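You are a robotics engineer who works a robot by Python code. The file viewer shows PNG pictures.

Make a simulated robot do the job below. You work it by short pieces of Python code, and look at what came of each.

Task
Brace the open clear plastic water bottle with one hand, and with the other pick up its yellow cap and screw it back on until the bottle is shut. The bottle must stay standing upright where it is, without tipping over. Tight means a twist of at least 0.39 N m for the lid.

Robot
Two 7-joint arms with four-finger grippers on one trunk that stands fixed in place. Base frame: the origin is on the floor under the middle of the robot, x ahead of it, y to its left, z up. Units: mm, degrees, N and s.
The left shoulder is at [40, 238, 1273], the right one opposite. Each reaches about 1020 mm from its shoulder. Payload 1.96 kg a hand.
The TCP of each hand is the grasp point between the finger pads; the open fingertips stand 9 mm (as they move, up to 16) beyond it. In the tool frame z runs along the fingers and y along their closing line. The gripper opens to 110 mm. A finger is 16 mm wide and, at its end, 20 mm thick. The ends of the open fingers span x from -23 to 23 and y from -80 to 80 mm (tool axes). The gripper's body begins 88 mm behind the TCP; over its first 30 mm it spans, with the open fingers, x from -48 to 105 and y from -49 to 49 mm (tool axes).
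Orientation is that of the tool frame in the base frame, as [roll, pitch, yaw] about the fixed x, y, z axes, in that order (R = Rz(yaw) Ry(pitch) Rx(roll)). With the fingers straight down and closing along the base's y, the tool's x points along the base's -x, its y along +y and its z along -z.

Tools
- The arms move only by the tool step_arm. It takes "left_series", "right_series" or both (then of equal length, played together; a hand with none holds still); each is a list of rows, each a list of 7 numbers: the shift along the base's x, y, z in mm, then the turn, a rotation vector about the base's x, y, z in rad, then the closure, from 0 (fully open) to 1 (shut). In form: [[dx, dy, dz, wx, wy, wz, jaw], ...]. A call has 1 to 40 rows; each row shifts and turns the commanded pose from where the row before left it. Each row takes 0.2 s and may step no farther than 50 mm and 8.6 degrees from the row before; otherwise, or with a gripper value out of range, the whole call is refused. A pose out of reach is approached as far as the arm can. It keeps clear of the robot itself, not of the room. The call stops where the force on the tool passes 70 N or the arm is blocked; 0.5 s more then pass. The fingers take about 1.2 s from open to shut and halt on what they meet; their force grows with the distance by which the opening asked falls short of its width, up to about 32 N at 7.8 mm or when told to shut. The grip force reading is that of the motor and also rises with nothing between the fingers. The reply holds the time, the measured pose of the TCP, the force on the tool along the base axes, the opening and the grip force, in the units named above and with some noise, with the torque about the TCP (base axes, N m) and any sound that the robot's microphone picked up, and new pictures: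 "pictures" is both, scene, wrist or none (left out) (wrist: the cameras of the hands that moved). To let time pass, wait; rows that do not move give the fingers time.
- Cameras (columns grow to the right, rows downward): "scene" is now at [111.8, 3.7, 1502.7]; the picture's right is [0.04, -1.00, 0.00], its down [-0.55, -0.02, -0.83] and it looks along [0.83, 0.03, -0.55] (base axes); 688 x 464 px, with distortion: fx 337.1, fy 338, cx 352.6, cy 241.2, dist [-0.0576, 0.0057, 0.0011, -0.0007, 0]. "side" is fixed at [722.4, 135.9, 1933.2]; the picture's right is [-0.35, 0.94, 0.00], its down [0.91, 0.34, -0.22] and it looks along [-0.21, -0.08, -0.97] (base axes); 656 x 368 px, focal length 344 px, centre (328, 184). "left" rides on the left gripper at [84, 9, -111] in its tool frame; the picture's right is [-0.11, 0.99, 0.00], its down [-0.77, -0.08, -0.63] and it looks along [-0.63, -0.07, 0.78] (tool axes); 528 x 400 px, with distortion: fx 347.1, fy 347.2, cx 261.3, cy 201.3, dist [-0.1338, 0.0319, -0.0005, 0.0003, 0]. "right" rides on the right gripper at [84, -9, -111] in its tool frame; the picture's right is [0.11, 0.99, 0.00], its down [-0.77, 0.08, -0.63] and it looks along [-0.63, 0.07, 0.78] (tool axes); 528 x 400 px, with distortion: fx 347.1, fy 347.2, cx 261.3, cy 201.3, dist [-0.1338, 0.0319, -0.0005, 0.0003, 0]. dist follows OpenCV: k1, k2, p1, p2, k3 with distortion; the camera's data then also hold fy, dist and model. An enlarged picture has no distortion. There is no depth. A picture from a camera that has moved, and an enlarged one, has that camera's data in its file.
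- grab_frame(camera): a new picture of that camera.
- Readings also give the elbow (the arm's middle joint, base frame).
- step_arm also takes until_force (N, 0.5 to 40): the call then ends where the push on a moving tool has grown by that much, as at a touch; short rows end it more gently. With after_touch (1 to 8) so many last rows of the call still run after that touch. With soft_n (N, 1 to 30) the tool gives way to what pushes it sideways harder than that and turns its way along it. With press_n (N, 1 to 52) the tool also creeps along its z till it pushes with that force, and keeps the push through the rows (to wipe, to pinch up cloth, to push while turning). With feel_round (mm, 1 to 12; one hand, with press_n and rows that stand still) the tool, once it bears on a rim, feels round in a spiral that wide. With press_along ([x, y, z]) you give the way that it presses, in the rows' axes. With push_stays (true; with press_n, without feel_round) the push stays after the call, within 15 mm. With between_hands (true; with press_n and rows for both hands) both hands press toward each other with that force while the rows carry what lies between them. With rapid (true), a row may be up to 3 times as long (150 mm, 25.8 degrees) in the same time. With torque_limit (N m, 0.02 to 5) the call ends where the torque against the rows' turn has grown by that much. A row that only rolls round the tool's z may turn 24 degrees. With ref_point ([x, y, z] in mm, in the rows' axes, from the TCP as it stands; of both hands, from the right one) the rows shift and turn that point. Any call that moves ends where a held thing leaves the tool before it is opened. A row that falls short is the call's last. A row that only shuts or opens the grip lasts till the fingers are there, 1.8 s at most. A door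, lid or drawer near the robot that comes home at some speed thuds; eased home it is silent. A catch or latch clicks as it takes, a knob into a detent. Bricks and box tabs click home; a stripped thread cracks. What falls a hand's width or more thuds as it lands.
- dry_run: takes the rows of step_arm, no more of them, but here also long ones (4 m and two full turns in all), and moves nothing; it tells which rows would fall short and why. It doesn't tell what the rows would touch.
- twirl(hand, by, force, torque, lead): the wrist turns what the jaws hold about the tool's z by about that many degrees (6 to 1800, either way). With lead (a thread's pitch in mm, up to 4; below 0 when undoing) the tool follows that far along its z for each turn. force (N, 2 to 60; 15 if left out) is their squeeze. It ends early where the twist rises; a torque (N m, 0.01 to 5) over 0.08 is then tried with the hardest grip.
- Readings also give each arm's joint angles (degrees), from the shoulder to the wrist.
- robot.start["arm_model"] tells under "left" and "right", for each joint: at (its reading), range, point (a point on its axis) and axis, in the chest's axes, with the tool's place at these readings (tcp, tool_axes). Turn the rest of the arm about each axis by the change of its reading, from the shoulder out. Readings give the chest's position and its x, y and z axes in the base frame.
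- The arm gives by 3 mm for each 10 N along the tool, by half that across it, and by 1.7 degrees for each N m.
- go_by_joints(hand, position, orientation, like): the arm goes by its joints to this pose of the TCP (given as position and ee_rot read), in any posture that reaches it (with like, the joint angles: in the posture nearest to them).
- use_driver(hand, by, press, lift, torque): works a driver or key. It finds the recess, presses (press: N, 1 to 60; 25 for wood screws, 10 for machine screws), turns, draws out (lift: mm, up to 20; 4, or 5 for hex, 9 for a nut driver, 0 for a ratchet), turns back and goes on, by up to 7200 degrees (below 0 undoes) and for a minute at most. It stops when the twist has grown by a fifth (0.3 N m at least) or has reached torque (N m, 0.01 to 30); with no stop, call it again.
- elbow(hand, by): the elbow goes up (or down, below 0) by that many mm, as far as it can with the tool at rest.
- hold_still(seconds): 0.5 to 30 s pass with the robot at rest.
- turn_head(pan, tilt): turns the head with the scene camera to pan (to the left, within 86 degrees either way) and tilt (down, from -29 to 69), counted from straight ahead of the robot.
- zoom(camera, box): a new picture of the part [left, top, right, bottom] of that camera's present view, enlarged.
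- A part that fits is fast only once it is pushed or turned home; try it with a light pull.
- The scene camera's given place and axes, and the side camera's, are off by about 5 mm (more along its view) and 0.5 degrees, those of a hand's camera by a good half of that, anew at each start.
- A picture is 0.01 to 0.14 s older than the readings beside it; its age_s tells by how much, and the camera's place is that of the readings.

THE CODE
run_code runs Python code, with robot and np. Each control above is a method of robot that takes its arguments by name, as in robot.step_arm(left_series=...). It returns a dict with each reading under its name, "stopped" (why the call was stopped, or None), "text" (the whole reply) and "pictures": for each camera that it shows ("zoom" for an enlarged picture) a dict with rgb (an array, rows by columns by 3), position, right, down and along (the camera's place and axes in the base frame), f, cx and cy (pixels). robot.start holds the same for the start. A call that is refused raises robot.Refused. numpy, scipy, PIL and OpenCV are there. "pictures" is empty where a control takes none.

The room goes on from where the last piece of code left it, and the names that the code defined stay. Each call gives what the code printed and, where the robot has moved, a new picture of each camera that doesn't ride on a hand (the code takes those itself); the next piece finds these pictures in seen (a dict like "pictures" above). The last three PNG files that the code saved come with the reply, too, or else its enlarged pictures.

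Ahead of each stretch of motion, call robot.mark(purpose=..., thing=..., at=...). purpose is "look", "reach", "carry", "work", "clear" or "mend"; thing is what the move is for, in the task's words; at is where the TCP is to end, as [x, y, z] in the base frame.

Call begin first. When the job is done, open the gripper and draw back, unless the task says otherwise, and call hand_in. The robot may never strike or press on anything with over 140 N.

Request:
begin()

```text
The code runs in /workdir/runs/start0.
time_s: 0.0
left_position: [296.8, 212.6, 1298.1]
left_ee_rot: [-179.9, -0.2, -171.4]
left_ft_force: [0.2, -0.2, 0.1]
left_moment: [0.01, -0.01, 0.0]
left_gripper_width: 109.9
left_finger_force: 0.1
left_joint angles: [110.9, 45.5, -60.1, 137.0, -96.1, 135.3, -119.6]
left_elbow: [343.3, 533.0, 1407.7]
right_position: [351.4, -101.0, 1343.0]
right_ee_rot: [180.0, 0.1, -171.5]
right_ft_force: [0.6, -0.1, -0.2]
right_moment: [-0.03, -0.01, -0.03]
right_gripper_width: 109.9
right_finger_force: 0.0
right_joint angles: [111.2, 26.8, -61.2, 121.1, -107.0, 141.7, -137.4]
right_elbow: [414.6, -412.3, 1436.0]
chest position: [0.1, 0.5, 1273.3]
chest axes: [[1.0, 0.0, 0.0], [0.0, 1.0, 0.0], [0.0, 0.0, 1.0]]
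head pan, tilt: [2.3, 33.4]
at 0 s; pictures: scene, side
```

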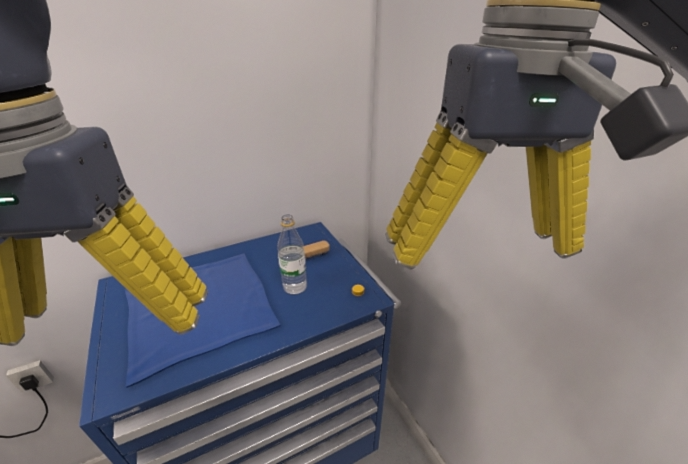

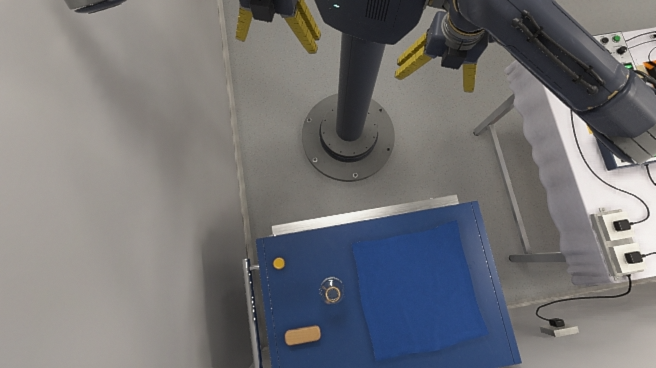

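```python
import numpy as np, cv2
from PIL import Image
print(robot.start.keys())
print(robot.start['arm_model'])
for k,p in robot.start['pictures'].items():
    print(k,{a:b for a,b in p.items() if a!='rgb'})
z1=robot.zoom(camera='scene',box=[260,200,380,310])
z2=robot.zoom(camera='side',box=[260,240,360,320])
for z in (z1,z2):
    print(z['text']); print({a:b for a,b in z['pictures']['zoom'].items() if a!='rgb'}, z['pictures']['zoom']['rgb'].shape)
```

```text
dict_keys(['stopped', 'text', 'time_s', 'left_position', 'left_ee_rot', 'left_ft_force', 'left_moment', 'left_gripper_width', 'left_finger_force', 'left_joint angles', 'left_elbow', 'right_position', 'right_ee_rot', 'right_ft_force', 'right_moment', 'right_gripper_width', 'right_finger_force', 'right_joint angles', 'right_elbow', 'chest position', 'chest axes', 'head pan, tilt', 'pictures', 'arm_model'])
{'left': {'at': [110.86, 45.48, -60.14, 136.97, -96.08, 135.32, -119.62], 'range': [[-66.0, 170.0], [-23.0, 147.0], [-147.0, 147.0], [2.0, 144.0], [-164.0, 164.0], [-164.0, 164.0], [-172.0, 172.0]], 'point': [[40.0, 161.1, 0.0], [40.0, 238.3, 0.0], [127.0, 333.0, 33.1], [343.2, 533.7, 133.2], [345.1, 432.2, 186.7], [297.0, 213.5, 253.3], [297.0, 213.4, 198.3]], 'axis': [[0.0, -1.0, 0.0], [-0.3561, 0.0, 0.9345], [-0.6552, -0.713, -0.2497], [0.6405, -0.3491, -0.684], [0.2057, 0.9361, -0.2852], [0.6812, 0.5364, 0.4983], [0.0012, 0.0021, 1.0]], 'slides': [False, False, False, False, False, False, False], 'tcp': [296.8, 213.1, 25.5], 'tool_axes': [[-0.9889, -0.1489, 0.0015], [-0.1489, 0.9889, -0.0019], [-0.0012, -0.0021, -1.0]]}, 'right': {'at': [111.16, 26.81, -61.24, 121.15, -107.02, 141.71, -137.4], 'range': [[-66.0, 170.0], [-23.0, 147.0], [-147.0, 147.0], [2.0, 144.0], [-164.0, 164.0], [-164.0, 164.0], [-172.0,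 172.0]], 'point': [[40.0, -161.1, 0.0], [40.0, -238.3, 0.0], [150.5, -298.2, 42.8], [414.8, -412.0, 162.1], [412.7, -312.1, 218.7], [351.1, -101.3, 298.0], [351.1, -101.2, 243.0]], 'axis': [[0.0, -1.0, 0.0], [0.361, 0.0, -0.9326], [0.8324, -0.451, 0.3222], [-0.5188, -0.4294, 0.7392], [-0.2636, 0.9029, 0.3395], [-0.6737, 0.545, -0.4992], [-0.0006, 0.0011, -1.0]], 'slides': [False, False, False, False, False, False, False], 'tcp': [351.0, -101.0, 70.1], 'tool_axes': [[-0.9892, -0.1468, 0.0005], [-0.1468, 0.9892, 0.0012], [-0.0006, 0.0011, -1.0]]}}
scene {'position': array([ 111.8,    3.7, 1502.7]), 'right': array([ 0.0396, -0.9992,  0.    ]), 'down': array([-0.5501, -0.0218, -0.8348]), 'along': array([ 0.8341,  0.0331, -0.5506]), 'f': 337.1, 'cx': 352.6, 'cy': 241.2, 'fy': 338.0, 'dist': array([-0.0576,  0.0057,  0.0011, -0.0007,  0.    ]), 'model': 'radial', 'age_s': 0.096}
right {'position': array([ 269.7, -122.7, 1454.5]), 'right': array([-0.2514,  0.9679,  0.0014]), 'down': array([0.7522, 0.1945, 0.6295]), 'along': array([ 0.609 ,  0.1593, -0.777 ]), 'f': 347.1, 'cx': 261.3, 'cy': 201.3, 'fy': 347.2, 'dist': array([-0.1338,  0.0319, -0.0005,  0.0003,  0.    ]), 'model': 'radial', 'age_s': 0.098}
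left {'position': array([ 213.1,  209.8, 1411.2]), 'right': array([-0.042 ,  0.9991, -0.0026]), 'down': array([0.7779, 0.0343, 0.6275]), 'along': array([ 0.627 ,  0.0243, -0.7786]), 'f': 347.1, 'cx': 261.3, 'cy': 201.3, 'fy': 347.2, 'dist': array([-0.1338,  0.0319, -0.0005,  0.0003,  0.    ]), 'model': 'radial', 'age_s': 0.076}
side {'position': array([ 722.4,  135.9, 1933.2]), 'right': array([-0.3486,  0.9373,  0.    ]), 'down': array([ 0.9137,  0.3398, -0.2228]), 'along': array([-0.2088, -0.0777, -0.9749]), 'f': 344.3, 'cx': 328.0, 'cy': 184.0, 'age_s': 0.082}
4.16 times; it has an f, cx and cy of its own
{'position': array([ 111.8,    3.7, 1502.7]), 'right': array([ 0.0396, -0.9992,  0.    ]), 'down': array([-0.5501, -0.0218, -0.8348]), 'along': array([ 0.8341,  0.0331, -0.5506]), 'f': 1402.4, 'cx': 480.4, 'cy': 171.7, 'age_s': 0.096} (459, 688, 3)
4.60 times; it has an f, cx and cy of its own
{'position': array([ 722.4,  135.9, 1933.2]), 'right': array([-0.3486,  0.9373,  0.    ]), 'down': array([ 0.9137,  0.3398, -0.2228]), 'along': array([-0.2088, -0.0777, -0.9749]), 'f': 1583.9, 'cx': 410.8, 'cy': -257.6, 'age_s': 0.082} (368, 656, 3)
at 0 s; pictures: 002_zoom.png, 003_zoom.png
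```

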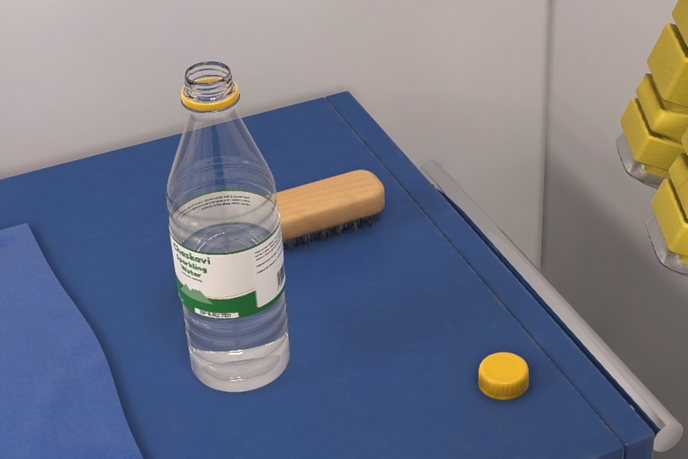

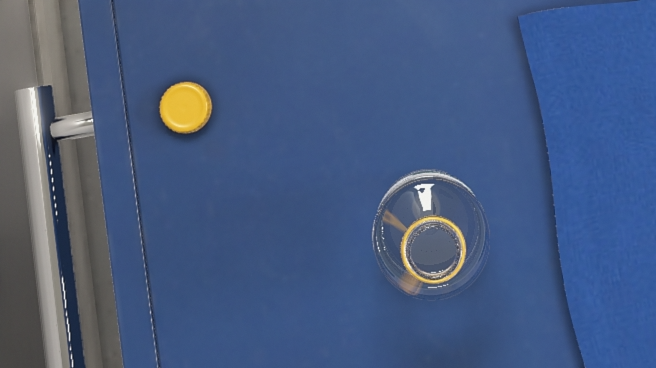

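```python
from scipy.spatial.transform import Rotation as Rot
def ray(p,u,v):
    fx=p['f']; fy=p.get('fy',fx)
    if 'dist' in p and p['dist'] is not None:
        K=np.array([[fx,0,p['cx']],[0,fy,p['cy']],[0,0,1.]])
        x,y=cv2.undistortPoints(np.array([[[u,v]]],float),K,np.array(p['dist'],float))[0,0]
    else:
        x=(u-p['cx'])/fx;y=(v-p['cy'])/fy
    d=x*np.array(p['right'])+y*np.array(p['down'])+np.array(p['along'])
    return np.array(p['position'],float),d/np.linalg.norm(d)
def proj(p,X):
    X=np.atleast_2d(np.array(X,float))-p['position']
    c=np.stack([X@p['right'],X@p['down'],X@p['along']],1)
    fx=p['f']; fy=p.get('fy',fx)
    K=np.array([[fx,0,p['cx']],[0,fy,p['cy']],[0,0,1.]])
    d=np.array(p['dist'],float) if 'dist' in p else np.zeros(5)
    return cv2.projectPoints(c,np.zeros(3),np.zeros(3),K,d)[0][:,0]
def tri(*rs):
    A=np.zeros((3,3));b=np.zeros(3)
    for o,d in rs:
        M=np.eye(3)-np.outer(d,d);A+=M;b+=M@o
    X=np.linalg.solve(A,b)
    return X,[round(float(np.linalg.norm(np.cross(X-o,d))),1) for o,d in rs]
def atz(r,z):
    o,d=r;return o+d*(z-o[2])/d[2]
def Rm(e): return Rot.from_euler('xyz',e,degrees=True).as_matrix()
np.set_printoptions(precision=2,suppress=True)
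S=z1['pictures']['zoom'];D=z2['pictures']['zoom']
print('cap top',tri(ray(S,503.5,367.5),ray(D,185.5,108)))
print('mouth',tri(ray(S,207.5,72),ray(D,434,250.5)))
print('ring',tri(ray(S,210,94),ray(D,433.5,249.5)))
sc=robot.start['pictures']['scene'];sd=robot.start['pictures']['side']
print('corner',tri(ray(sc,393,303),ray(sd,257,239)), tri(ray(sc,80,426),ray(sd,478,201)))
print('cloth',tri(ray(sc,280,325),ray(sd,353,243)), tri(ray(sc,126,386),ray(sd,457,221)),tri(ray(sc,245,254),ray(sd,375,362)))
for h in ('left','right'):
    Image.fromarray(robot.grab_frame(camera=h)['pictures'][h]['rgb']).save(h+'.png')
```

```text
cap top (array([772.57,  10.47, 922.39]), [5.2, 5.2])
mouth (array([ 782.49,  175.84, 1122.62]), [5.2, 5.2])
ring (array([ 783.22,  176.1 , 1108.17]), [5.2, 5.2])
corner (array([731.11, -77.54, 913.77]), [5.1, 5.1]) (array([391.72, 501.05, 908.74]), [4.5, 4.5])
cloth (array([643.65, 188.21, 917.54]), [3.7, 3.7]) (array([473.22, 457.45, 913.78]), [5.6, 5.6]) (array([922.42, 353.73, 913.74]), [6.8, 6.8])
at 0 s; pictures: left.png, right.png
```

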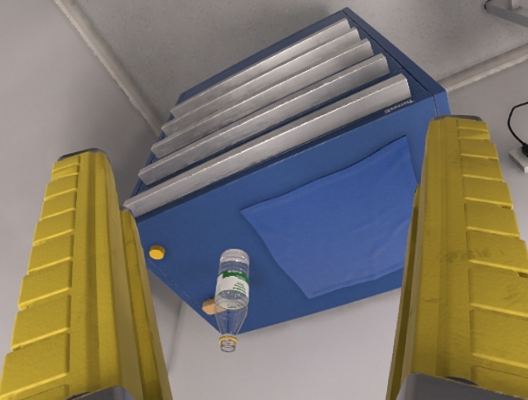

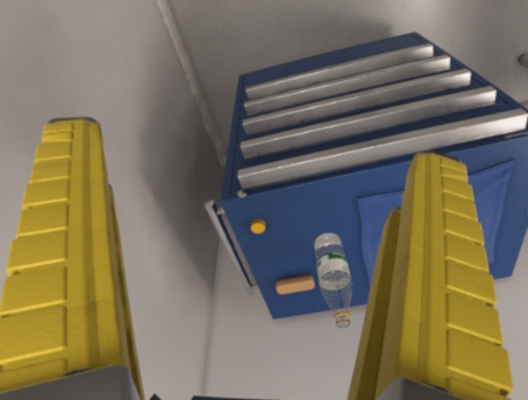

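```python
zl=robot.zoom(camera='left',box=[130,235,290,360])['pictures']['zoom']
zr=robot.zoom(camera='right',box=[230,210,390,335])['pictures']['zoom']
zs=robot.zoom(camera='scene',box=[255,207,335,300])['pictures']['zoom']
```

```text
at 0 s; pictures: 006_zoom.png, 007_zoom.png, 008_zoom.png
```

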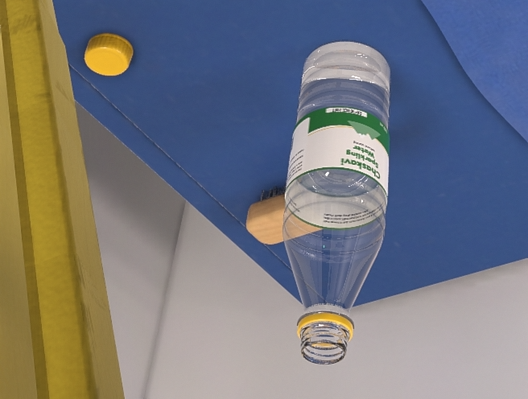

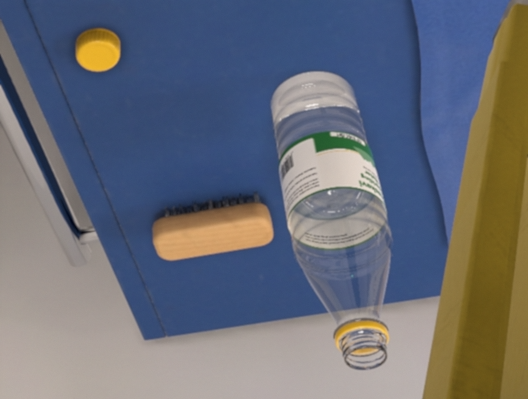

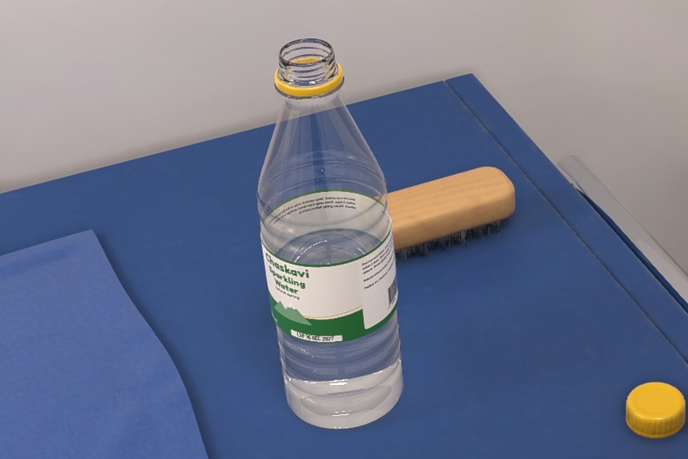

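```python
capr=[ray(S,503.5,367.5),ray(D,185.5,108),ray(zl,106.5,60),ray(zr,98,56)]
mr=[ray(S,207.5,72),ray(D,434,250.5),ray(zl,324,352),ray(zr,366,357)]
rr=[ray(S,210,94),ray(D,433.5,249.5),ray(zl,325.5,329),ray(zr,362,337)]
for n,r in (('cap',capr),('mouth',mr),('ring',rr)):
    print(n,tri(*r), tri(*r[1:]), tri(r[0],*r[2:]))
X=tri(*capr)[0]
print('cap d',51.5/S['f']*((X-S['position'])@S['along']),53/D['f']*((X-D['position'])@D['along']))
X=tri(*mr)[0]
print('mouth d',54/zs['f']*((X-zs['position'])@zs['along']),'ring',69/zs['f']*((X-[0,0,15]-zs['position'])@zs['along']))
print('body d',133/zs['f']*((X-[0,0,120]-zs['position'])@zs['along']),118/zs['f']*((X-[0,0,205]-zs['position'])@zs['along']))
print('brush',tri(ray(S,370,185),ray(zr,165,237)),tri(ray(sd,303,335),ray(zr,213,236)))
```

```text
cap (array([773.78,   6.68, 912.36]), [10.7, 2.6, 2.3, 6.8]) (array([774.88,   3.2 , 906.7 ]), [0.8, 1.9, 1.6]) (array([774.82,   7.54, 911.25]), [10.0, 2.8, 7.4])
mouth (array([ 784.99,  174.35, 1114.15]), [9.8, 3.2, 1.1, 7.1]) (array([ 785.91,  171.97, 1110.24]), [1.4, 3.6, 2.8]) (array([ 791.99,  177.09, 1110.24]), [9.1, 2.6, 6.8])
ring (array([ 785.5 ,  174.49, 1100.19]), [9.6, 3.2, 0.9, 6.7]) (array([ 786.44,  172.07, 1096.46]), [1.2, 3.2, 2.5]) (array([ 791.4 ,  176.96, 1096.75]), [8.9, 2.7, 6.5])
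cap d 32.21683064757825 33.27872313499379
mouth d 25.456772507789275 ring 32.8720362815294
body d 68.00271268483037 63.66627623923316
brush (array([981.87, 116.8 , 902.14]), [11.3, 11.3]) (array([927.61, 137.61, 923.25]), [1.5, 1.5])
at 0 s; pictures: none, as the robot has not moved
```

```python
AM=robot.start['arm_model'];CH=np.array(robot.start['chest position'])
def fk(h,q,pts=False):
    m=AM[h];R=np.eye(3);t=np.zeros(3);P=[]
    for i in range(7):
        p=np.array(m['point'][i]);a=np.array(m['axis'][i]);a=a/np.linalg.norm(a)
        P.append(R@p+t+CH)
        Ri=Rot.from_rotvec(a*np.radians(q[i]-m['at'][i])).as_matrix()
        t=R@(p-Ri@p)+t;R=R@Ri
    pos=R@np.array(m['tcp'])+t+CH;Rt=R@np.array(m['tool_axes']).T
    return (pos,Rt,np.array(P)) if pts else (pos,Rt)
last=robot.start
def pose(h,r=None):
    r=r or last
    return np.array(r[h+'_position'],float),Rm(r[h+'_ee_rot'])
def row(p0,R0,p1,R1,j):
    return list(np.array(p1,float)-p0)+list(Rot.from_matrix(R1@R0.T).as_rotvec())+[j]
def down(yaw): return Rm([180,0,yaw])
for h in ('left','right'):
    p,R=pose(h)
    for nm,T in (('cap',[775,3,910]),('mouth',[786,172,1120])):
        for yaw in (180,):
            r=robot.dry_run(**{h+'_series':[row(p,R,T,down(yaw),0)]})
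            print(h,nm,yaw,r['text'])
print(r.keys())
for q4 in (2,10,20,30,40):
    q=list(AM['left']['at']);q[3]=q4
    P=fk('left',q,True)[2];print(q4,np.linalg.norm(P[5]-P[1]))
robot.zoom(camera='scene',box=[370,90,610,280]);robot.zoom(camera='scene',box=[335,272,381,306])
```

```text
left cap 180 left hand would fall short: row 1 (row 1: joint 7 at its end (1 is at the shoulder); short by 7.0 mm and 0.0 degrees; another posture of the arm reaches the last pose)
left mouth 180 left hand would fall short: row 1 (row 1: joint 7 at its end (1 is at the shoulder); short by 46.0 mm and 1.0 degrees; another posture of the arm reaches the last pose)
right cap 180 right hand would fall short: row 1 (row 1: joint 7 at its end (1 is at the shoulder); short by 9.0 mm and 0.0 degrees; another posture of the arm reaches the last pose)
right mouth 180 right hand would fall short: row 1 (row 1: joint 7 at its end (1 is at the shoulder); short by 90.0 mm and 2.0 degrees; no clear posture reaches the last pose from here)
dict_keys(['stopped', 'text', 'right hand would fall short', 'pictures'])
2 787.0786819225508
10 788.8595387506798
20 785.7664983231173
30 776.7885504581304
40 761.9973809710413
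at 0 s; pictures: scene, side, 013_zoom.png, 014_zoom.png
```

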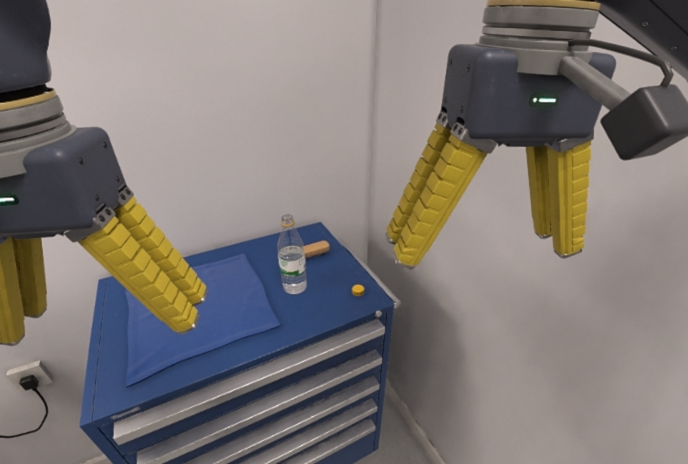

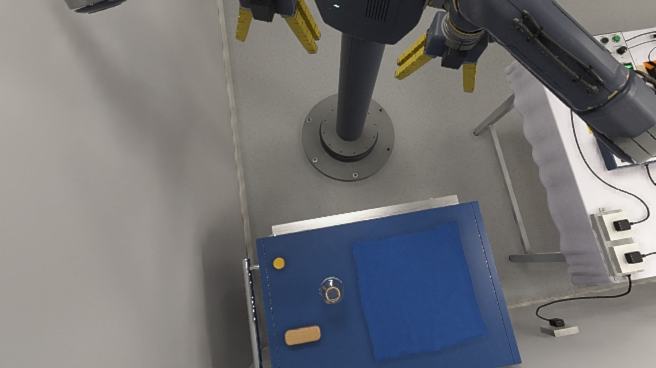

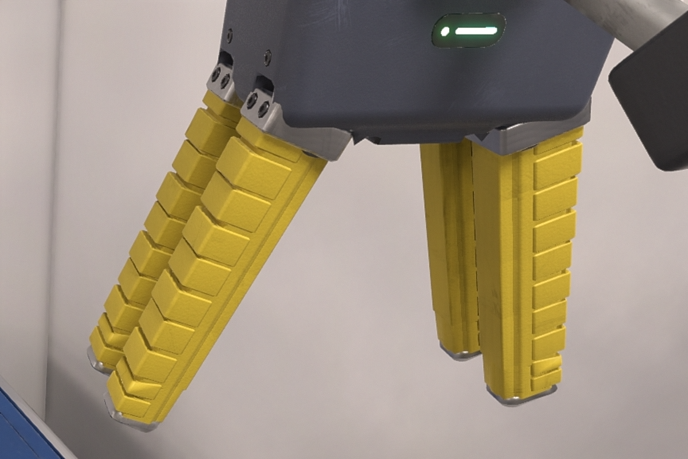

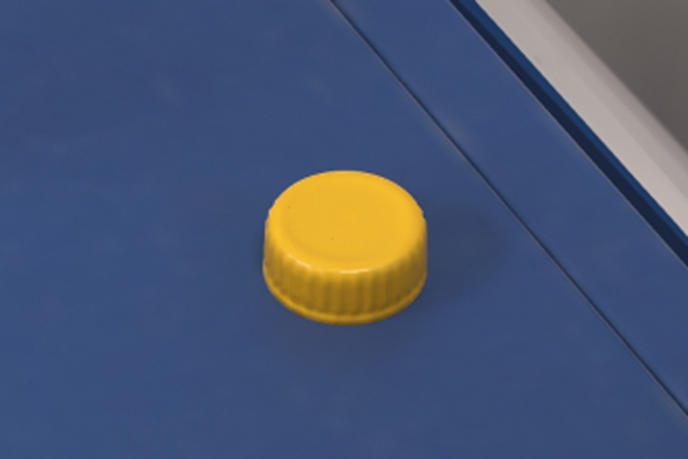

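```python
def ikstep(h,q,T,RT,it=60):
    q=np.array(q,float);rg=np.array(AM[h]['range'])
    for _ in range(it):
        p,R=fk(h,q)
        e=np.r_[(T-p)/300,Rot.from_matrix(RT@R.T).as_rotvec()]
        if np.linalg.norm(e)<1e-4:break
        J=np.zeros((6,7))
        for i in range(7):
            d=q.copy();d[i]+=0.1
            p2,R2=fk(h,d);J[:,i]=np.r_[(p2-p)/300,Rot.from_matrix(R2@R.T).as_rotvec()]/np.radians(0.1)
        dq=J.T@np.linalg.solve(J@J.T+1e-3*np.eye(6),e)
        q=np.clip(q+np.degrees(dq),rg[:,0],rg[:,1])
    return q,np.linalg.norm(T-p)
def follow(h,q,wps,n=12):
    p,R=fk(h,q);out=[]
    for T,RT in wps:
        T=np.array(T,float);w=Rot.from_matrix(RT@R.T).as_rotvec()
        for s in np.linspace(0,1,n+1)[1:]:
            q,e=ikstep(h,q,p+(T-p)*s,Rot.from_rotvec(w*s).as_matrix()@R,25)
        out.append((q,e));p,R=T,RT
    return out
p,R=pose('left')
for yaw in (200,220,240,270,300,340):
    wps=[([770,3,1010],down(yaw)),([775,3,910],down(yaw)),([770,3,1150],down(yaw)),([786,172,1150],down(yaw)),([786,172,1112],down(yaw))]
    rows=[];a,A=p,R
    for T,RT in wps: rows.append(row(a,A,T,RT,0));a,A=np.array(T,float),RT
    print(yaw,robot.dry_run(left_series=rows)['text'])
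    o=follow('left',last['left_joint angles'],wps)
    for i in (1,4): print('   ',o[i],fk('left',o[i][0],True)[2][3])
```

```text
200 every row is in reach
    (array([  79.39,   -7.4 ,  -89.07,   23.13, -125.98,   97.49, -158.76]), np.float64(0.021772232647941998)) [ 467.35  148.95 1193.79]
    (array([  95.78,   14.64,  -91.99,   45.31, -123.57,  114.6 , -167.2 ]), np.float64(0.007130076625059327)) [ 474.54  318.59 1316.1 ]
220 every row is in reach
    (array([  78.92,   -7.43,  -86.53,   23.11, -128.88,   98.27, -139.19]), np.float64(0.021694652065411133)) [ 466.93  148.8  1191.76]
    (array([  95.  ,   14.64,  -89.7 ,   45.3 , -126.34,  116.01, -147.91]), np.float64(0.007154813905015272)) [ 474.96  318.63 1311.51]
240 every row is in reach
    (array([  78.43,   -7.48,  -83.83,   23.09, -131.97,   99.1 , -119.68]), np.float64(0.0216025119401391)) [ 466.47  148.57 1189.62]
    (array([  94.17,   14.62,  -87.27,   45.29, -129.3 ,  117.53, -128.73]), np.float64(0.007185015087932561)) [ 475.38  318.49 1306.65]
270 every row is in reach
    (array([  77.63,   -7.59,  -79.43,   23.08, -136.99,  100.44,  -90.53]), np.float64(0.021434596618948917)) [ 465.66  148.04 1186.17]
    (array([  92.86,   14.52,  -83.37,   45.28, -134.11,  120.  , -100.17]), np.float64(0.007244148908285552)) [ 476.02  317.86 1298.88]
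300 every row is in reach
    (array([  76.76,   -7.79,  -74.6 ,   23.09, -142.5 ,  101.89,  -61.54]), np.float64(0.021251560304265955)) [ 464.71  147.21 1182.44]
    (array([  91.44,   14.31,  -79.16,   45.28, -139.42,  122.72,  -71.91]), np.float64(0.007326288216686018)) [ 476.65  316.64 1290.54]
340 every row is in reach
    (array([  75.5 ,   -8.19,  -67.43,   23.13, -150.68,  103.98,  -23.19]), np.float64(0.021081622612413434)) [ 463.14  145.48 1177.07]
    (array([  89.43,   13.83,  -73.06,   45.3 , -147.33,  126.77,  -34.81]), np.float64(0.007488901043909366)) [ 477.45  313.84 1278.59]
at 0 s; pictures: scene, side
```

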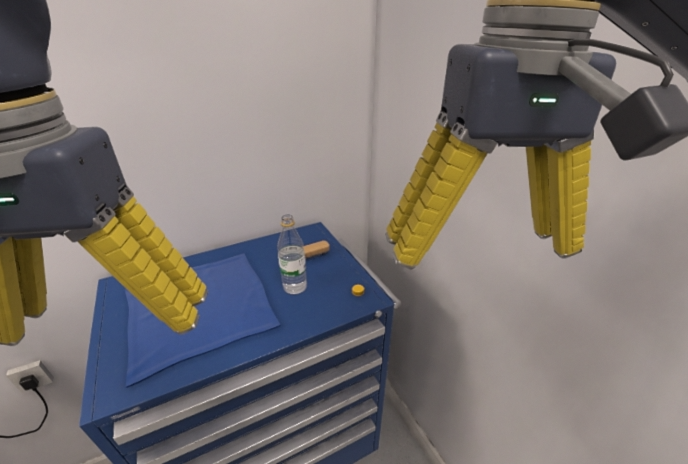

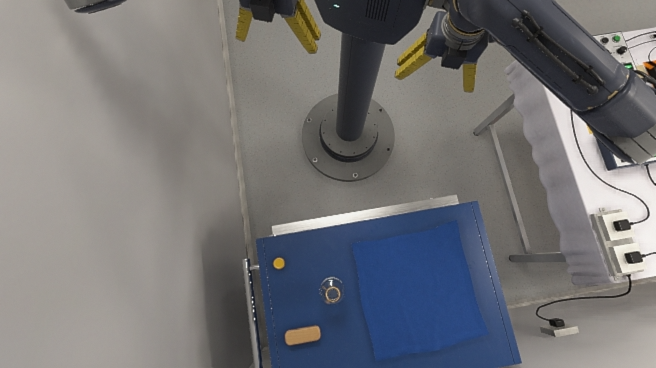

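```python
w1=atz(ray(sd,222,20),0);w2=atz(ray(sd,246,240),0);w3=atz(ray(sc,400,420),0);w4=atz(ray(sc,428,462),0)
print(w1,w2,w3,w4)
dw=(w2-w1)/np.linalg.norm(w2-w1);nw=np.array([-dw[1],dw[0],0])
def wall(P): return (np.array(P)-w1)@nw
print(dw,wall([775,3,0]),wall(last['right_elbow']),wall([786,172,0]))
print('back wall',atz(ray(sd,520,308),0),atz(ray(sd,650,278),0))
def side_R(az,pitch=0):
    a=np.radians(az);b=np.radians(pitch)
    z=np.array([np.cos(a)*np.cos(b),np.sin(a)*np.cos(b),-np.sin(b)]);y=np.array([np.sin(a),-np.cos(a),0]);x=np.cross(y,z)
    return np.stack([x,y,z],1)
def rotpath(R0,R1,s,sign=None):
    z0,z1_=R0[:,2],R1[:,2];ax=np.cross(z0,z1_);n=np.linalg.norm(ax)
    w=ax/n*np.arctan2(n,z0@z1_) if n>1e-9 else np.zeros(3)
    M=(Rot.from_rotvec(w).as_matrix()@R0).T@R1
    roll=np.arctan2(M[1,0],M[0,0])
    if sign and roll*sign<0: roll+=sign*2*np.pi
    return Rot.from_rotvec(w*s).as_matrix()@R0@Rot.from_rotvec([0,0,roll*s]).as_matrix()
def bez(P,s):
    P=[np.array(x,float) for x in P]
    while len(P)>1:P=[a+(b-a)*s for a,b in zip(P[:-1],P[1:])]
    return P[0]
def ease(n,k=3):
    v=np.minimum(np.minimum(np.arange(1,n+1),np.arange(n,0,-1)),k).astype(float)
    return np.cumsum(v)/v.sum()
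def mkrows(p,R,poses,jaws):
    rows=[]
    if np.isscalar(jaws):jaws=[jaws]*len(poses)
    for (T,RT),j in zip(poses,jaws):
        rows.append([float(x) for x in row(p,R,T,RT,j)]);p,R=np.array(T,float),RT
    return rows
def lim(rows):
    a=np.array(rows);return np.linalg.norm(a[:,:3],axis=1).max(),np.degrees(np.linalg.norm(a[:,3:6],axis=1).max())
B=np.array([786,172,978.])
pr,Rr=pose('right')
for az in (10,20,30):
    RB=side_R(az)
    pre=B-RB[:,2]*110
    poses=[(bez([pr,[480,-40,1200],pre-RB[:,2]*90+[0,0,10],pre],s),rotpath(Rr,RB,s,1)) for s in ease(28)]+[(B,RB)]
    rows=mkrows(pr,Rr,poses,0);print(az,lim(rows[:-1]),robot.dry_run(right_series=rows)['text'])
    o=follow('right',last['right_joint angles'],poses,2)
    for i in (5,10,15,20,27,28):
        P=fk('right',o[i][0],True)[2];print('  ',o[i][0],P[3],round(wall(P[3])),P[5])
```

```text
[ -471.86 -1039.28    -0.  ] [ 766.06 -333.79    0.  ] [ 930.11 -179.26    0.  ] [ 753.97 -282.45    0.  ]
[0.87 0.5  0.  ] 288.17703996645844 105.80793975101341 429.5598292968663
back wall [ 586.58 1175.41    0.  ] [ 189.76 1800.2     0.  ]
10 (np.float64(25.910507534030526), np.float64(7.686105842652014)) right hand would fall short: row 18, 19, 20, 21, 22, 23, 24, 25, 26, 27, 28, 29 (row 18: the arm would meet the robot's body; short by 7.0 mm and 2.0 degrees; another posture of the arm reaches the last pose)
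   [ 101.78   23.17  -66.2   128.49 -132.4   136.57  -99.44] [ 447.3  -384.08 1371.85] 114 [ 356.3   -66.74 1472.24]
   [  91.75   17.51  -77.74  130.61 -164.    132.75  -62.02] [ 471.43 -340.1  1293.49] 140 [ 363.33  -17.37 1350.19]
   [ 113.38    1.78 -123.    123.68 -164.     90.43   26.35] [ 454.05 -223.9  1432.6 ] 250 [ 377.5    36.11 1219.08]
   [ 117.01  -23.   -147.    109.46 -164.     84.55   98.25] [ 409.35  -48.36 1430.43] 425 [ 405.13   87.   1113.07]
   [ 102.15  -23.   -147.     90.01 -164.    100.65  137.49] [ 437.3   -48.36 1330.42] 411 [ 456.1   136.74 1039.83]
   [  93.25  -23.   -147.     65.9  -164.     80.61  133.55] [ 441.36  -48.36 1268.32] 409 [ 548.47  168.68 1022.4 ]
20 (np.float64(25.476167431778492), np.float64(7.345319398012992)) right hand would fall short: row 16, 17, 18, 19, 20, 21, 22, 23, 24, 25, 26, 27, 28, 29 (row 16: joint 5 at its end (1 is at the shoulder); short by 16.0 mm and 5.0 degrees; another posture of the arm reaches the last pose)
   [  99.92   24.71  -63.97  128.98 -131.3   134.68 -100.99] [ 445.84 -395.77 1358.97] 105 [ 360.2   -81.3  1472.24]
   [  86.19   21.15  -71.39  132.25 -163.62  129.94  -68.01] [ 463.89 -368.22 1255.59] 120 [ 371.91  -49.4  1350.19]
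   [ 115.81    6.77 -127.8   126.91 -164.     77.67   32.12] [ 447.3  -264.03 1447.71] 218 [ 389.75  -11.79 1219.41]
   [ 119.74  -23.   -147.    115.23 -164.     80.04  110.73] [ 401.46  -48.36 1447.81] 429 [ 383.42   68.95 1123.82]
   [ 105.82  -23.   -147.     96.75 -164.     96.73  149.83] [ 432.82  -48.36 1355.77] 413 [ 434.37  121.65 1055.52]
   [  96.57  -23.   -147.     71.82 -164.     76.26  145.68] [ 440.98  -48.36 1291.54] 409 [ 531.17  164.24 1035.17]
30 (np.float64(25.320806022755402), np.float64(7.009027374062872)) right hand would fall short: row 16, 17, 18, 19, 20, 21, 22, 23, 24, 25, 26, 27, 28, 29 (row 16: joint 5 at its end (1 is at the shoulder); short by 20.0 mm and 6.0 degrees; another posture of the arm reaches the last pose)
   [  98.01   26.14  -61.84  128.97 -129.84  132.84 -102.91] [ 444.05 -406.55 1345.91] 96 [ 366.56  -94.95 1472.25]
   [  81.43   24.51  -65.59  132.46 -159.64  124.74  -72.86] [ 452.65 -393.94 1224.89] 103 [ 385.91  -79.45 1350.19]
   [ 102.94   21.4  -114.51  127.69 -164.     75.52   11.4 ] [ 455.43 -371.26 1354.62] 121 [ 410.16  -56.81 1219.97]
   [ 121.14  -23.   -147.    120.22 -164.     78.41  119.79] [ 397.08  -48.36 1456.59] 431 [ 362.21   52.39 1128.43]
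   [ 108.69  -23.   -147.    102.19 -164.     94.81  161.71] [ 428.21  -48.36 1375.31] 415 [ 416.13  107.75 1067.84]
   [  99.17  -23.   -147.     76.71 -164.     73.85  157.76] [ 439.74  -48.36 1309.69] 410 [ 515.67  158.85 1044.45]
at 0 s; pictures: scene, side
```

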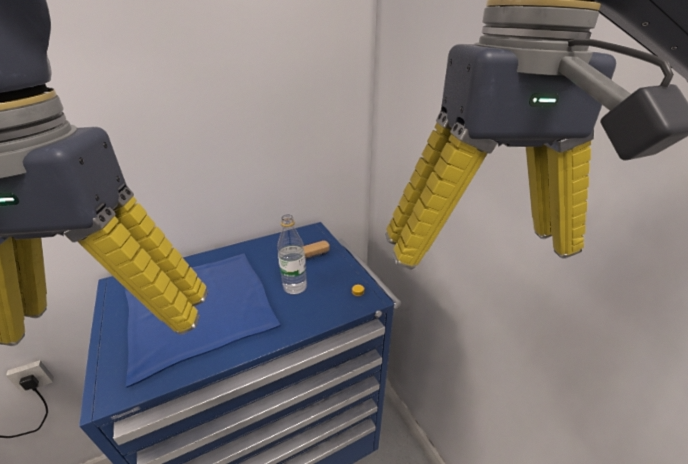

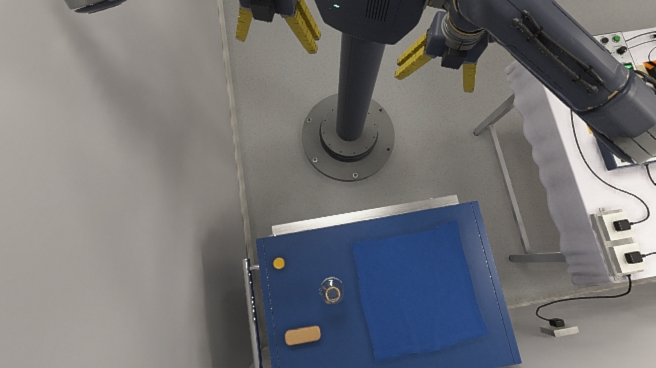

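```python
from scipy.optimize import least_squares
def ik3(h,T,RT,q3,seed):
    def f(x):
        q=np.r_[x[:2],q3,x[2:]];p,R=fk(h,q)
        return np.r_[(T-p)/300,Rot.from_matrix(RT@R.T).as_rotvec()]
    s=least_squares(f,np.r_[seed[:2],seed[3:]],method='lm')
    q=np.r_[s.x[:2],q3,s.x[2:]];q=(q+180)%360-180
    return q,s.cost
for az in (10,30,45,60):
    RB=side_R(az)
    for q3 in (-90,-70,-50,-30,-10):
        for seed in ([60,0,0,70,-150,50,0],[60,0,0,70,30,-50,0]):
            q,c=ik3('right',B,RB,q3,np.array(seed,float))
            P=fk('right',q,True)[2]
            if c<1e-6: print(az,q.round(0),P[3].round(0),round(wall(P[3])))
```

```text
10 [ 60.  -4. -90.  64. 126.  72.  82.] [ 422. -173. 1057.] 310
10 [ 60.  -4. -90.  64. -14. -72. -58.] [ 422. -173. 1057.] 310
10 [ 50.  -6. -70.  64. 118.  61.  73.] [ 381. -161. 1000.] 341
10 [ 50.  -6. -70.  64. -29. -61. -74.] [ 381. -161. 1000.] 341
10 [ 40. -12. -50.  64. 111.  48.  65.] [ 332. -124.  959.] 397
10 [ 40. -12. -50.  64. -44. -48. -90.] [ 332. -124.  959.] 397
10 [ 32. -20. -30.  64. 105.  33.  57.] [283. -68. 943.] 470
10 [  32.  -20.  -30.   64.  -59.  -33. -106.] [283. -68. 943.] 470
10 [ 28. -31. -10.  64. 101.  17.  48.] [246.  -5. 956.] 543
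10 [  28.  -31.  -10.   64.  -71.  -17. -123.] [246.  -5. 957.] 544
30 [ 62.   4. -90.  68. 127.  45.  98.] [ 431. -237. 1063.] 250
30 [ 62.   4. -90.  68. -30. -45. -59.] [ 431. -237. 1063.] 250
30 [ 51.   2. -70.  68. 128.  34.  82.] [ 392. -224. 1003.] 281
30 [ 51.   2. -70.  68. -34. -34. -81.] [ 391. -224. 1003.] 281
30 [ 41.  -3. -50.  68. 138.  23.  58.] [ 346. -186.  956.] 336
30 [  41.   -3.  -50.   68.  -31.  -23. -110.] [ 346. -186.  956.] 336
30 [ 33. -12. -30.  68. 169.  16.  10.] [ 300. -126.  932.] 411
30 [  33.  -12.  -30.   68.   -3.  -16. -163.] [ 300. -126.  932.] 411
30 [  29.  -24.  -10.   68. -154.   20.  -50.] [265. -54. 938.] 491
30 [ 29. -24. -10.  68.  36. -20. 140.] [265. -54. 938.] 491
45 [ 63.   7. -90.  65. -58. -24. -41.] [ 436. -261. 1073.] 226
45 [ 63.   7. -90.  65. -58. -24. -41.] [ 436. -261. 1073.] 226
45 [ 53.   6. -70.  65. 119.  11. 107.] [ 402. -250. 1017.] 253
45 [ 53.   6. -70.  65. -56. -11. -68.] [ 402. -250. 1017.] 253
45 [  44.    0.  -50.   65. -139.    7.  -12.] [ 364. -215.  971.] 302
45 [ 44.   0. -50.  65.  44.  -7. 172.] [ 365. -216.  971.] 302
45 [  37.   -8.  -30.   65. -121.   20.  -56.] [ 327. -160.  944.] 368
45 [ 37.  -8. -30.  65.  70. -20. 134.] [ 327. -160.  944.] 368
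45 [  33.  -18.  -10.   65. -129.   35.  -76.] [298. -93. 942.] 441
45 [  33.  -18.  -10.   65. -129.   35.  -76.] [298. -93. 942.] 441
60 [  65.    7.  -90.   55. -133.  -22.   34.] [ 442. -259. 1086.] 226
60 [  65.    7.  -90.   55. -133.  -22.   34.] [ 442. -259. 1086.] 226
60 [ 57.   5. -70.  55. 174. -18.  68.] [ 417. -249. 1039.] 246
60 [  57.    6.  -70.   55.  -15.   18. -121.] [ 417. -249. 1039.] 246
60 [ 49.   1. -50.  55. -63.  25. -94.] [ 389. -222. 1000.] 284
60 [ 49.   1. -50.  55. -63.  25. -94.] [ 389. -222. 1000.] 284
60 [ 43.  -6. -30.  55. -93.  38. -89.] [ 363. -178.  974.] 335
60 [ 43.  -6. -30.  55. -93.  38. -89.] [ 363. -178.  974.] 335
60 [  40.  -14.  -10.   55. -115.   51.  -93.] [ 342. -124.  968.] 392
60 [  40.  -14.  -10.   55. -115.   51.  -93.] [ 342. -124.  968.] 392
at 0 s; pictures: none, as the robot has not moved
```

```python
pl,Rl=pose('left')
H=np.array([773,3,965.])
posesL=[(bez([pl,[520,130,1270],[765,5,1130],H],s),rotpath(Rl,down(360),s,-1)) for s in ease(24)]
rowsL=mkrows(pl,Rl,posesL,list(np.linspace(0,0.45,24)))
print(lim(rowsL),robot.dry_run(left_series=rowsL+[[2,0,-58,0,0,0,.45]])['text'])
o=follow('left',last['left_joint angles'],posesL,2)
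for i in (5,10,15,20,23):
    P=fk('left',o[i][0],True)[2];print('  ',o[i][0],P[3],P[5])
for az in (45,55,65):
    RB=side_R(az)
    pre=B-RB[:,2]*90
    for pw in (1,1.5):
        poses=[(bez([pr,[520,-80,1200],pre-RB[:,2]*90+[0,0,20],pre],s),rotpath(Rr,RB,s**pw,1)) for s in ease(28)]+[(B,RB)]
        rows=mkrows(pr,Rr,poses,0);print(az,lim(rows[:-1]),robot.dry_run(right_series=rows)['text'])
    o=follow('right',last['right_joint angles'],poses,2)
    for i in (5,10,15,20,27,28):
        P=fk('right',o[i][0],True)[2];print('  ',o[i][0],P[3],round(wall(P[3])),P[5])
```

```text
(np.float64(34.09904827554717), np.float64(7.790907777257122)) every row is in reach
   [ 105.54   36.4   -73.63  117.53 -116.07  134.44  -96.03] [ 398.93  475.85 1382.76] [ 449.86  151.96 1490.42]
   [  97.66   24.39  -78.04   93.59 -129.98  131.9   -70.74] [ 451.89  392.02 1335.64] [ 590.78   89.43 1426.38]
   [  88.98   11.21  -76.49   66.69 -141.51  127.34  -45.1 ] [ 480.53  293.2  1273.24] [ 701.97   37.07 1339.91]
   [  80.95   -1.44  -69.87   39.86 -151.13  117.8   -16.63] [ 478.01  196.57 1215.08] [ 765.2     6.51 1237.12]
   [  77.9    -4.89  -66.48   32.16 -154.05  112.73   -2.95] [ 471.47  170.84 1194.33] [ 772.99    3.   1192.8 ]
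45 (np.float64(26.237152782060303), np.float64(6.514502619367625)) right hand would fall short: row 19, 20, 21, 22, 23, 24 (row 19: joint 5 at its end (1 is at the shoulder); short by 9.0 mm and 3.0 degrees; another posture of the arm reaches the last pose)
45 (np.float64(26.237152782060303), np.float64(9.484364973520792)) right hand would fall short: row 22, 23, 24 (row 22: joint 5 at its end (1 is at the shoulder); short by 17.0 mm and 8.0 degrees; another posture of the arm reaches the last pose)
   [ 100.07   28.38  -66.54  120.17 -121.5   131.7  -128.79] [ 435.36 -421.42 1356.83] 88 [ 423.33  -99.92 1481.52]
   [  84.     27.65  -64.85  118.91 -139.67  119.22 -107.33] [ 445.23 -416.63 1244.83] 87 [ 470.77  -99.13 1377.51]
   [  62.98   23.68  -56.6   115.3  -159.21  103.05  -82.32] [ 419.26 -390.24 1100.32] 123 [ 502.05  -95.09 1258.72]
   [  49.07   20.72  -55.69  106.4  -164.     66.4   -41.12] [ 372.32 -368.8  1009.88] 165 [ 526.15  -83.98 1129.34]
   [  31.18    5.05  -38.18   85.21 -142.63   20.42  -23.5 ] [ 291.5  -256.35  908.09] 302 [561.19 -52.77 977.97]
   [  43.08   -0.68  -46.97   64.93 -129.98    8.49  -24.31] [ 358.62 -208.33  965.73] 311 [624.82  10.87 977.97]
55 (np.float64(26.655947419372136), np.float64(6.192642836442647)) every row is in reach
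55 (np.float64(26.655947419372136), np.float64(9.015820284693035)) every row is in reach
   [  99.49   28.91  -66.1   119.49 -120.68  131.23 -130.26] [ 434.4  -425.25 1352.76] 85 [ 429.58 -105.17 1481.53]
   [  82.51   28.83  -62.89  116.53 -136.05  117.28 -111.83] [ 440.51 -425.39 1235.81] 82 [ 489.13 -114.56 1377.52]
   [  61.35   24.7   -52.27  110.79 -149.95   99.23  -90.54] [ 412.22 -398.92 1093.04] 119 [ 533.82 -121.77 1258.74]
   [  40.17   12.55  -34.55  100.24 -154.05   75.73  -73.96] [ 342.19 -315.59  957.68] 226 [ 567.98 -119.06 1129.31]
   [  28.48   -7.6   -12.44   78.5  -123.75   51.01  -77.08] [ 277.17 -172.13  903.96] 383 [603.61 -88.38 978.  ]
   [  37.8   -14.73  -11.25   59.15 -117.71   44.99  -87.08] [ 327.06 -119.    956.33] 404 [655.23 -14.65 978.01]
65 (np.float64(27.229786883943877), np.float64(5.878235806168092)) every row is in reach
65 (np.float64(27.229786883943877), np.float64(8.55812740484441)) every row is in reach
   [  99.03   29.3   -65.85  118.6  -119.82  130.88 -131.87] [ 433.71 -428.03 1349.5 ] 83 [ 436.65 -109.25 1481.54]
   [  81.6    29.48  -61.63  113.37 -132.33  115.98 -116.71] [ 437.67 -430.2  1230.42] 79 [ 509.9  -126.56 1377.54]
   [  61.34   24.95  -49.79  104.67 -140.88   97.33  -99.51] [ 411.74 -401.55 1094.44] 117 [ 569.73 -142.52 1258.77]
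   [  43.52   13.18  -32.57   91.53 -139.51   76.92  -87.3 ] [ 359.78 -321.32  977.07] 212 [ 615.27 -146.39 1129.34]
   [  34.78   -5.5   -10.93   68.29 -115.27   62.84  -90.27] [ 317.71 -189.06  930.54] 348 [ 651.6  -116.09  978.01]
   [  43.29  -13.28   -9.68   49.83 -112.22   57.52  -99.22] [ 358.28 -130.64  983.12] 378 [689.63 -34.52 978.02]
at 0 s; pictures: scene, side
```

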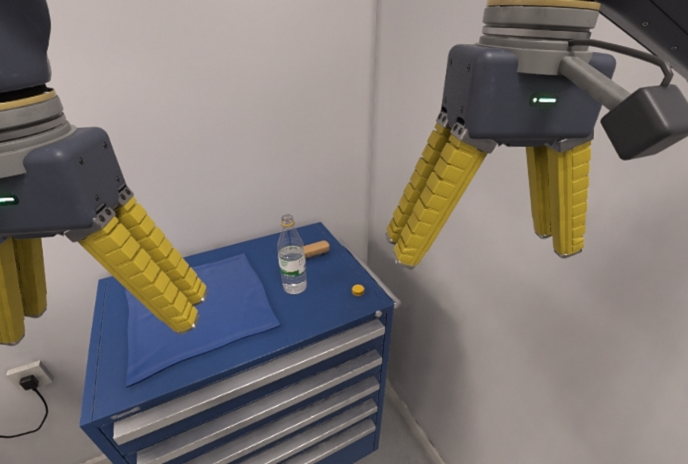

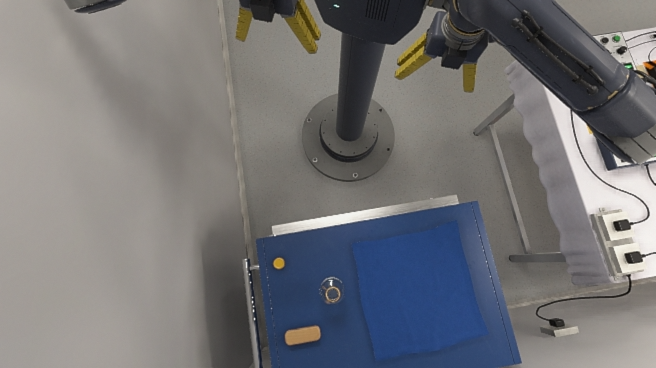

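```python
robot.mark(purpose='reach',thing='yellow cap',at=[775,3,909])
last=robot.step_arm(left_series=rowsL,pictures='wrist')
print(last['text'])
L1=last['pictures']['left'];r1=last
Image.fromarray(L1['rgb']).resize((1056,800),Image.LANCZOS).save('left.png')
S1=robot.zoom(camera='scene',box=[310,235,410,305])['pictures']['zoom'];Image.fromarray(S1['rgb']).save('s.png')
R1=robot.zoom(camera='right',box=[215,205,305,275])['pictures']['zoom'];Image.fromarray(R1['rgb']).save('r.png')
print(proj(L1,[775,3,907])*2)
```

```text
time_s: 5.3
left_position: [772.6, 3.3, 964.7]
left_ee_rot: [-179.9, 0.4, -0.2]
left_ft_force: [0.7, 0.6, -0.6]
left_moment: [0.02, 0.0, 0.02]
left_gripper_width: 61.2
left_finger_force: 2.8
left_joint angles: [81.1, -4.0, -79.3, 31.7, -138.4, 107.6, 0.6]
left_elbow: [478.7, 175.0, 1211.5]
right_position: [351.4, -101.3, 1343.0]
right_ee_rot: [180.0, 0.1, -171.5]
right_ft_force: [0.0, -1.1, 0.1]
right_moment: [0.0, -0.01, 0.01]
right_gripper_width: 109.9
right_finger_force: 0.0
right_joint angles: [111.2, 26.8, -61.3, 121.1, -107.0, 141.7, -137.4]
right_elbow: [414.6, -412.3, 1436.0]
left joints allow a turn about the tool's z of: [170.0, -170.0]
chest position: [0.1, 0.4, 1273.3]
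chest axes: [[1.0, -0.0001, 0.0], [0.0001, 1.0, 0.0001], [0.0, -0.0001, 1.0]]
head pan, tilt: [2.3, 33.4]
[[525.16 238.75]]
at 5 s; pictures: scene, side, left.png, s.png, r.png
```

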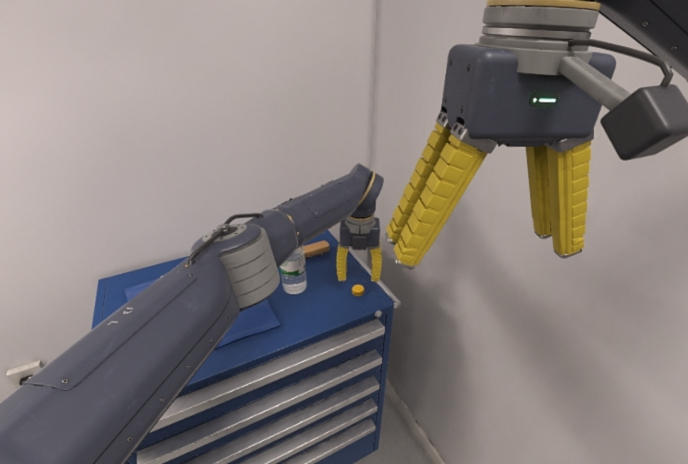

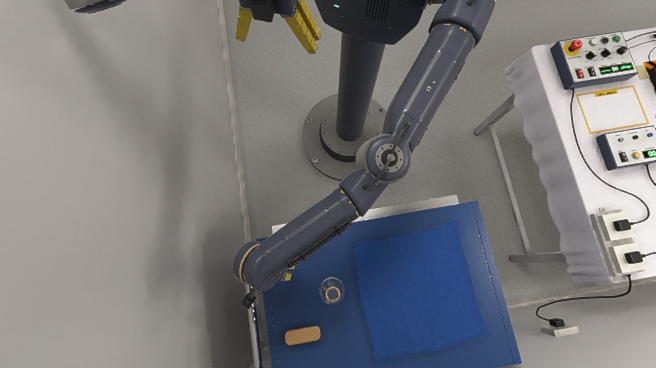

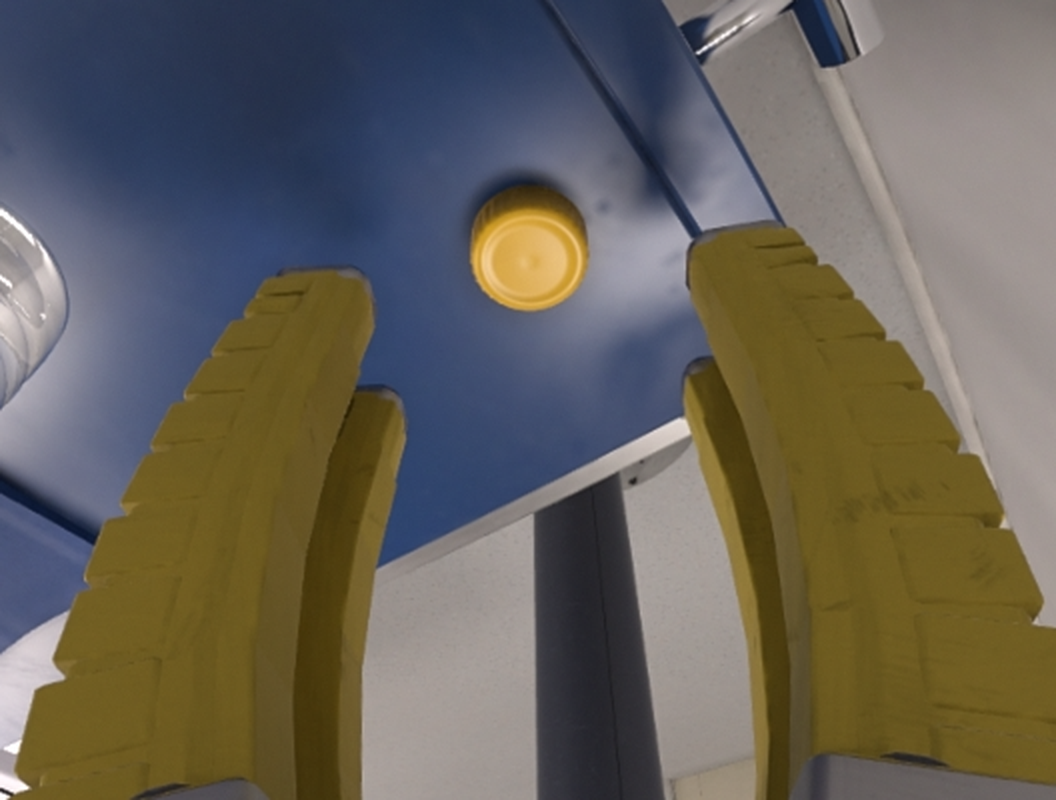

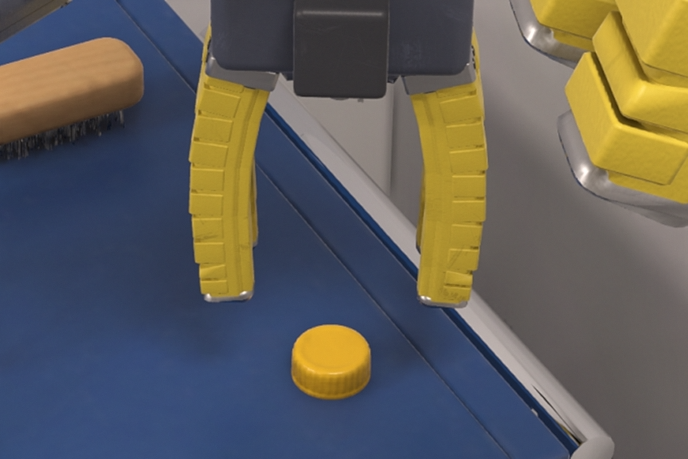

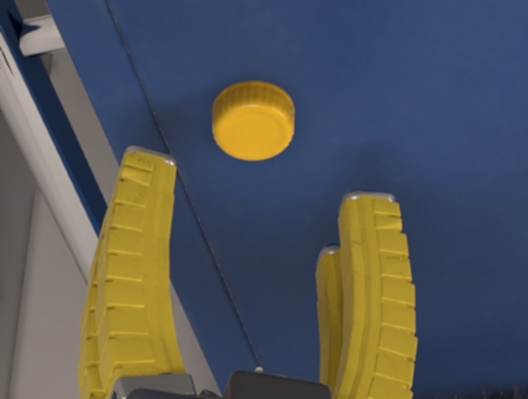

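```python
p,R=pose('left')
def tool_ray(P,u,v,p,R):
    o,d=ray(P,u,v);return R.T@(o-p),R.T@d
for (u,v,x) in ((355,267,23),(290,269,23),(705,232,23),(770,221,23),(390,386,-7),(700,357,-7)):
    o,d=tool_ray(L1,u/2,v/2,p,R);print((u,v),o+d*(x-o[0])/d[0])
rc=ray(L1,529.5/2,262/2)
for z in (900,905,910,915):
    X=atz(rc,z);print(z,X,'d',118/2/L1['f']*((X-[0,0,3]-L1['position'])@L1['along']))
print('tri',tri(rc,capr[2]),tri(rc,capr[3]),tri(rc,capr[0]),tri(rc,capr[1]))
tips=np.array([[-23,40,15],[-23,-40,15]])@R.T+p
print(proj(S1,tips),proj(R1,tips))
z=robot.zoom(camera='left',box=[215,85,315,165])['pictures']['zoom'];Lz1=z
```

```text
(355, 267) [ 23.   -31.69  10.41]
(290, 269) [ 23.   -46.01  12.84]
(705, 232) [23.   37.39 11.09]
(770, 221) [23.   50.91 13.7 ]
(390, 386) [ -7.   -31.25  10.32]
(700, 357) [-7.   37.86 11.32]
900 [764.28   2.91 900.  ] d 33.66606612304839
905 [766.91   2.68 905.  ] d 32.72459679840489
910 [769.54   2.44 910.  ] d 31.783127473761382
915 [772.16   2.2  915.  ] d 30.841658149117876
tri (array([771.01,   4.28, 911.61]), [2.0, 2.0]) (array([770.11,   1.54, 910.79]), [0.9, 0.9]) (array([774.33,   8.8 , 919.17]), [6.8, 6.8]) (array([773.26,   3.32, 916.26]), [1.2, 1.2])
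[[467.91 336.14]
 [256.53 329.88]] [[165.73 147.51]
 [381.07 188.23]]
at 5 s; pictures: 039_zoom.png
```

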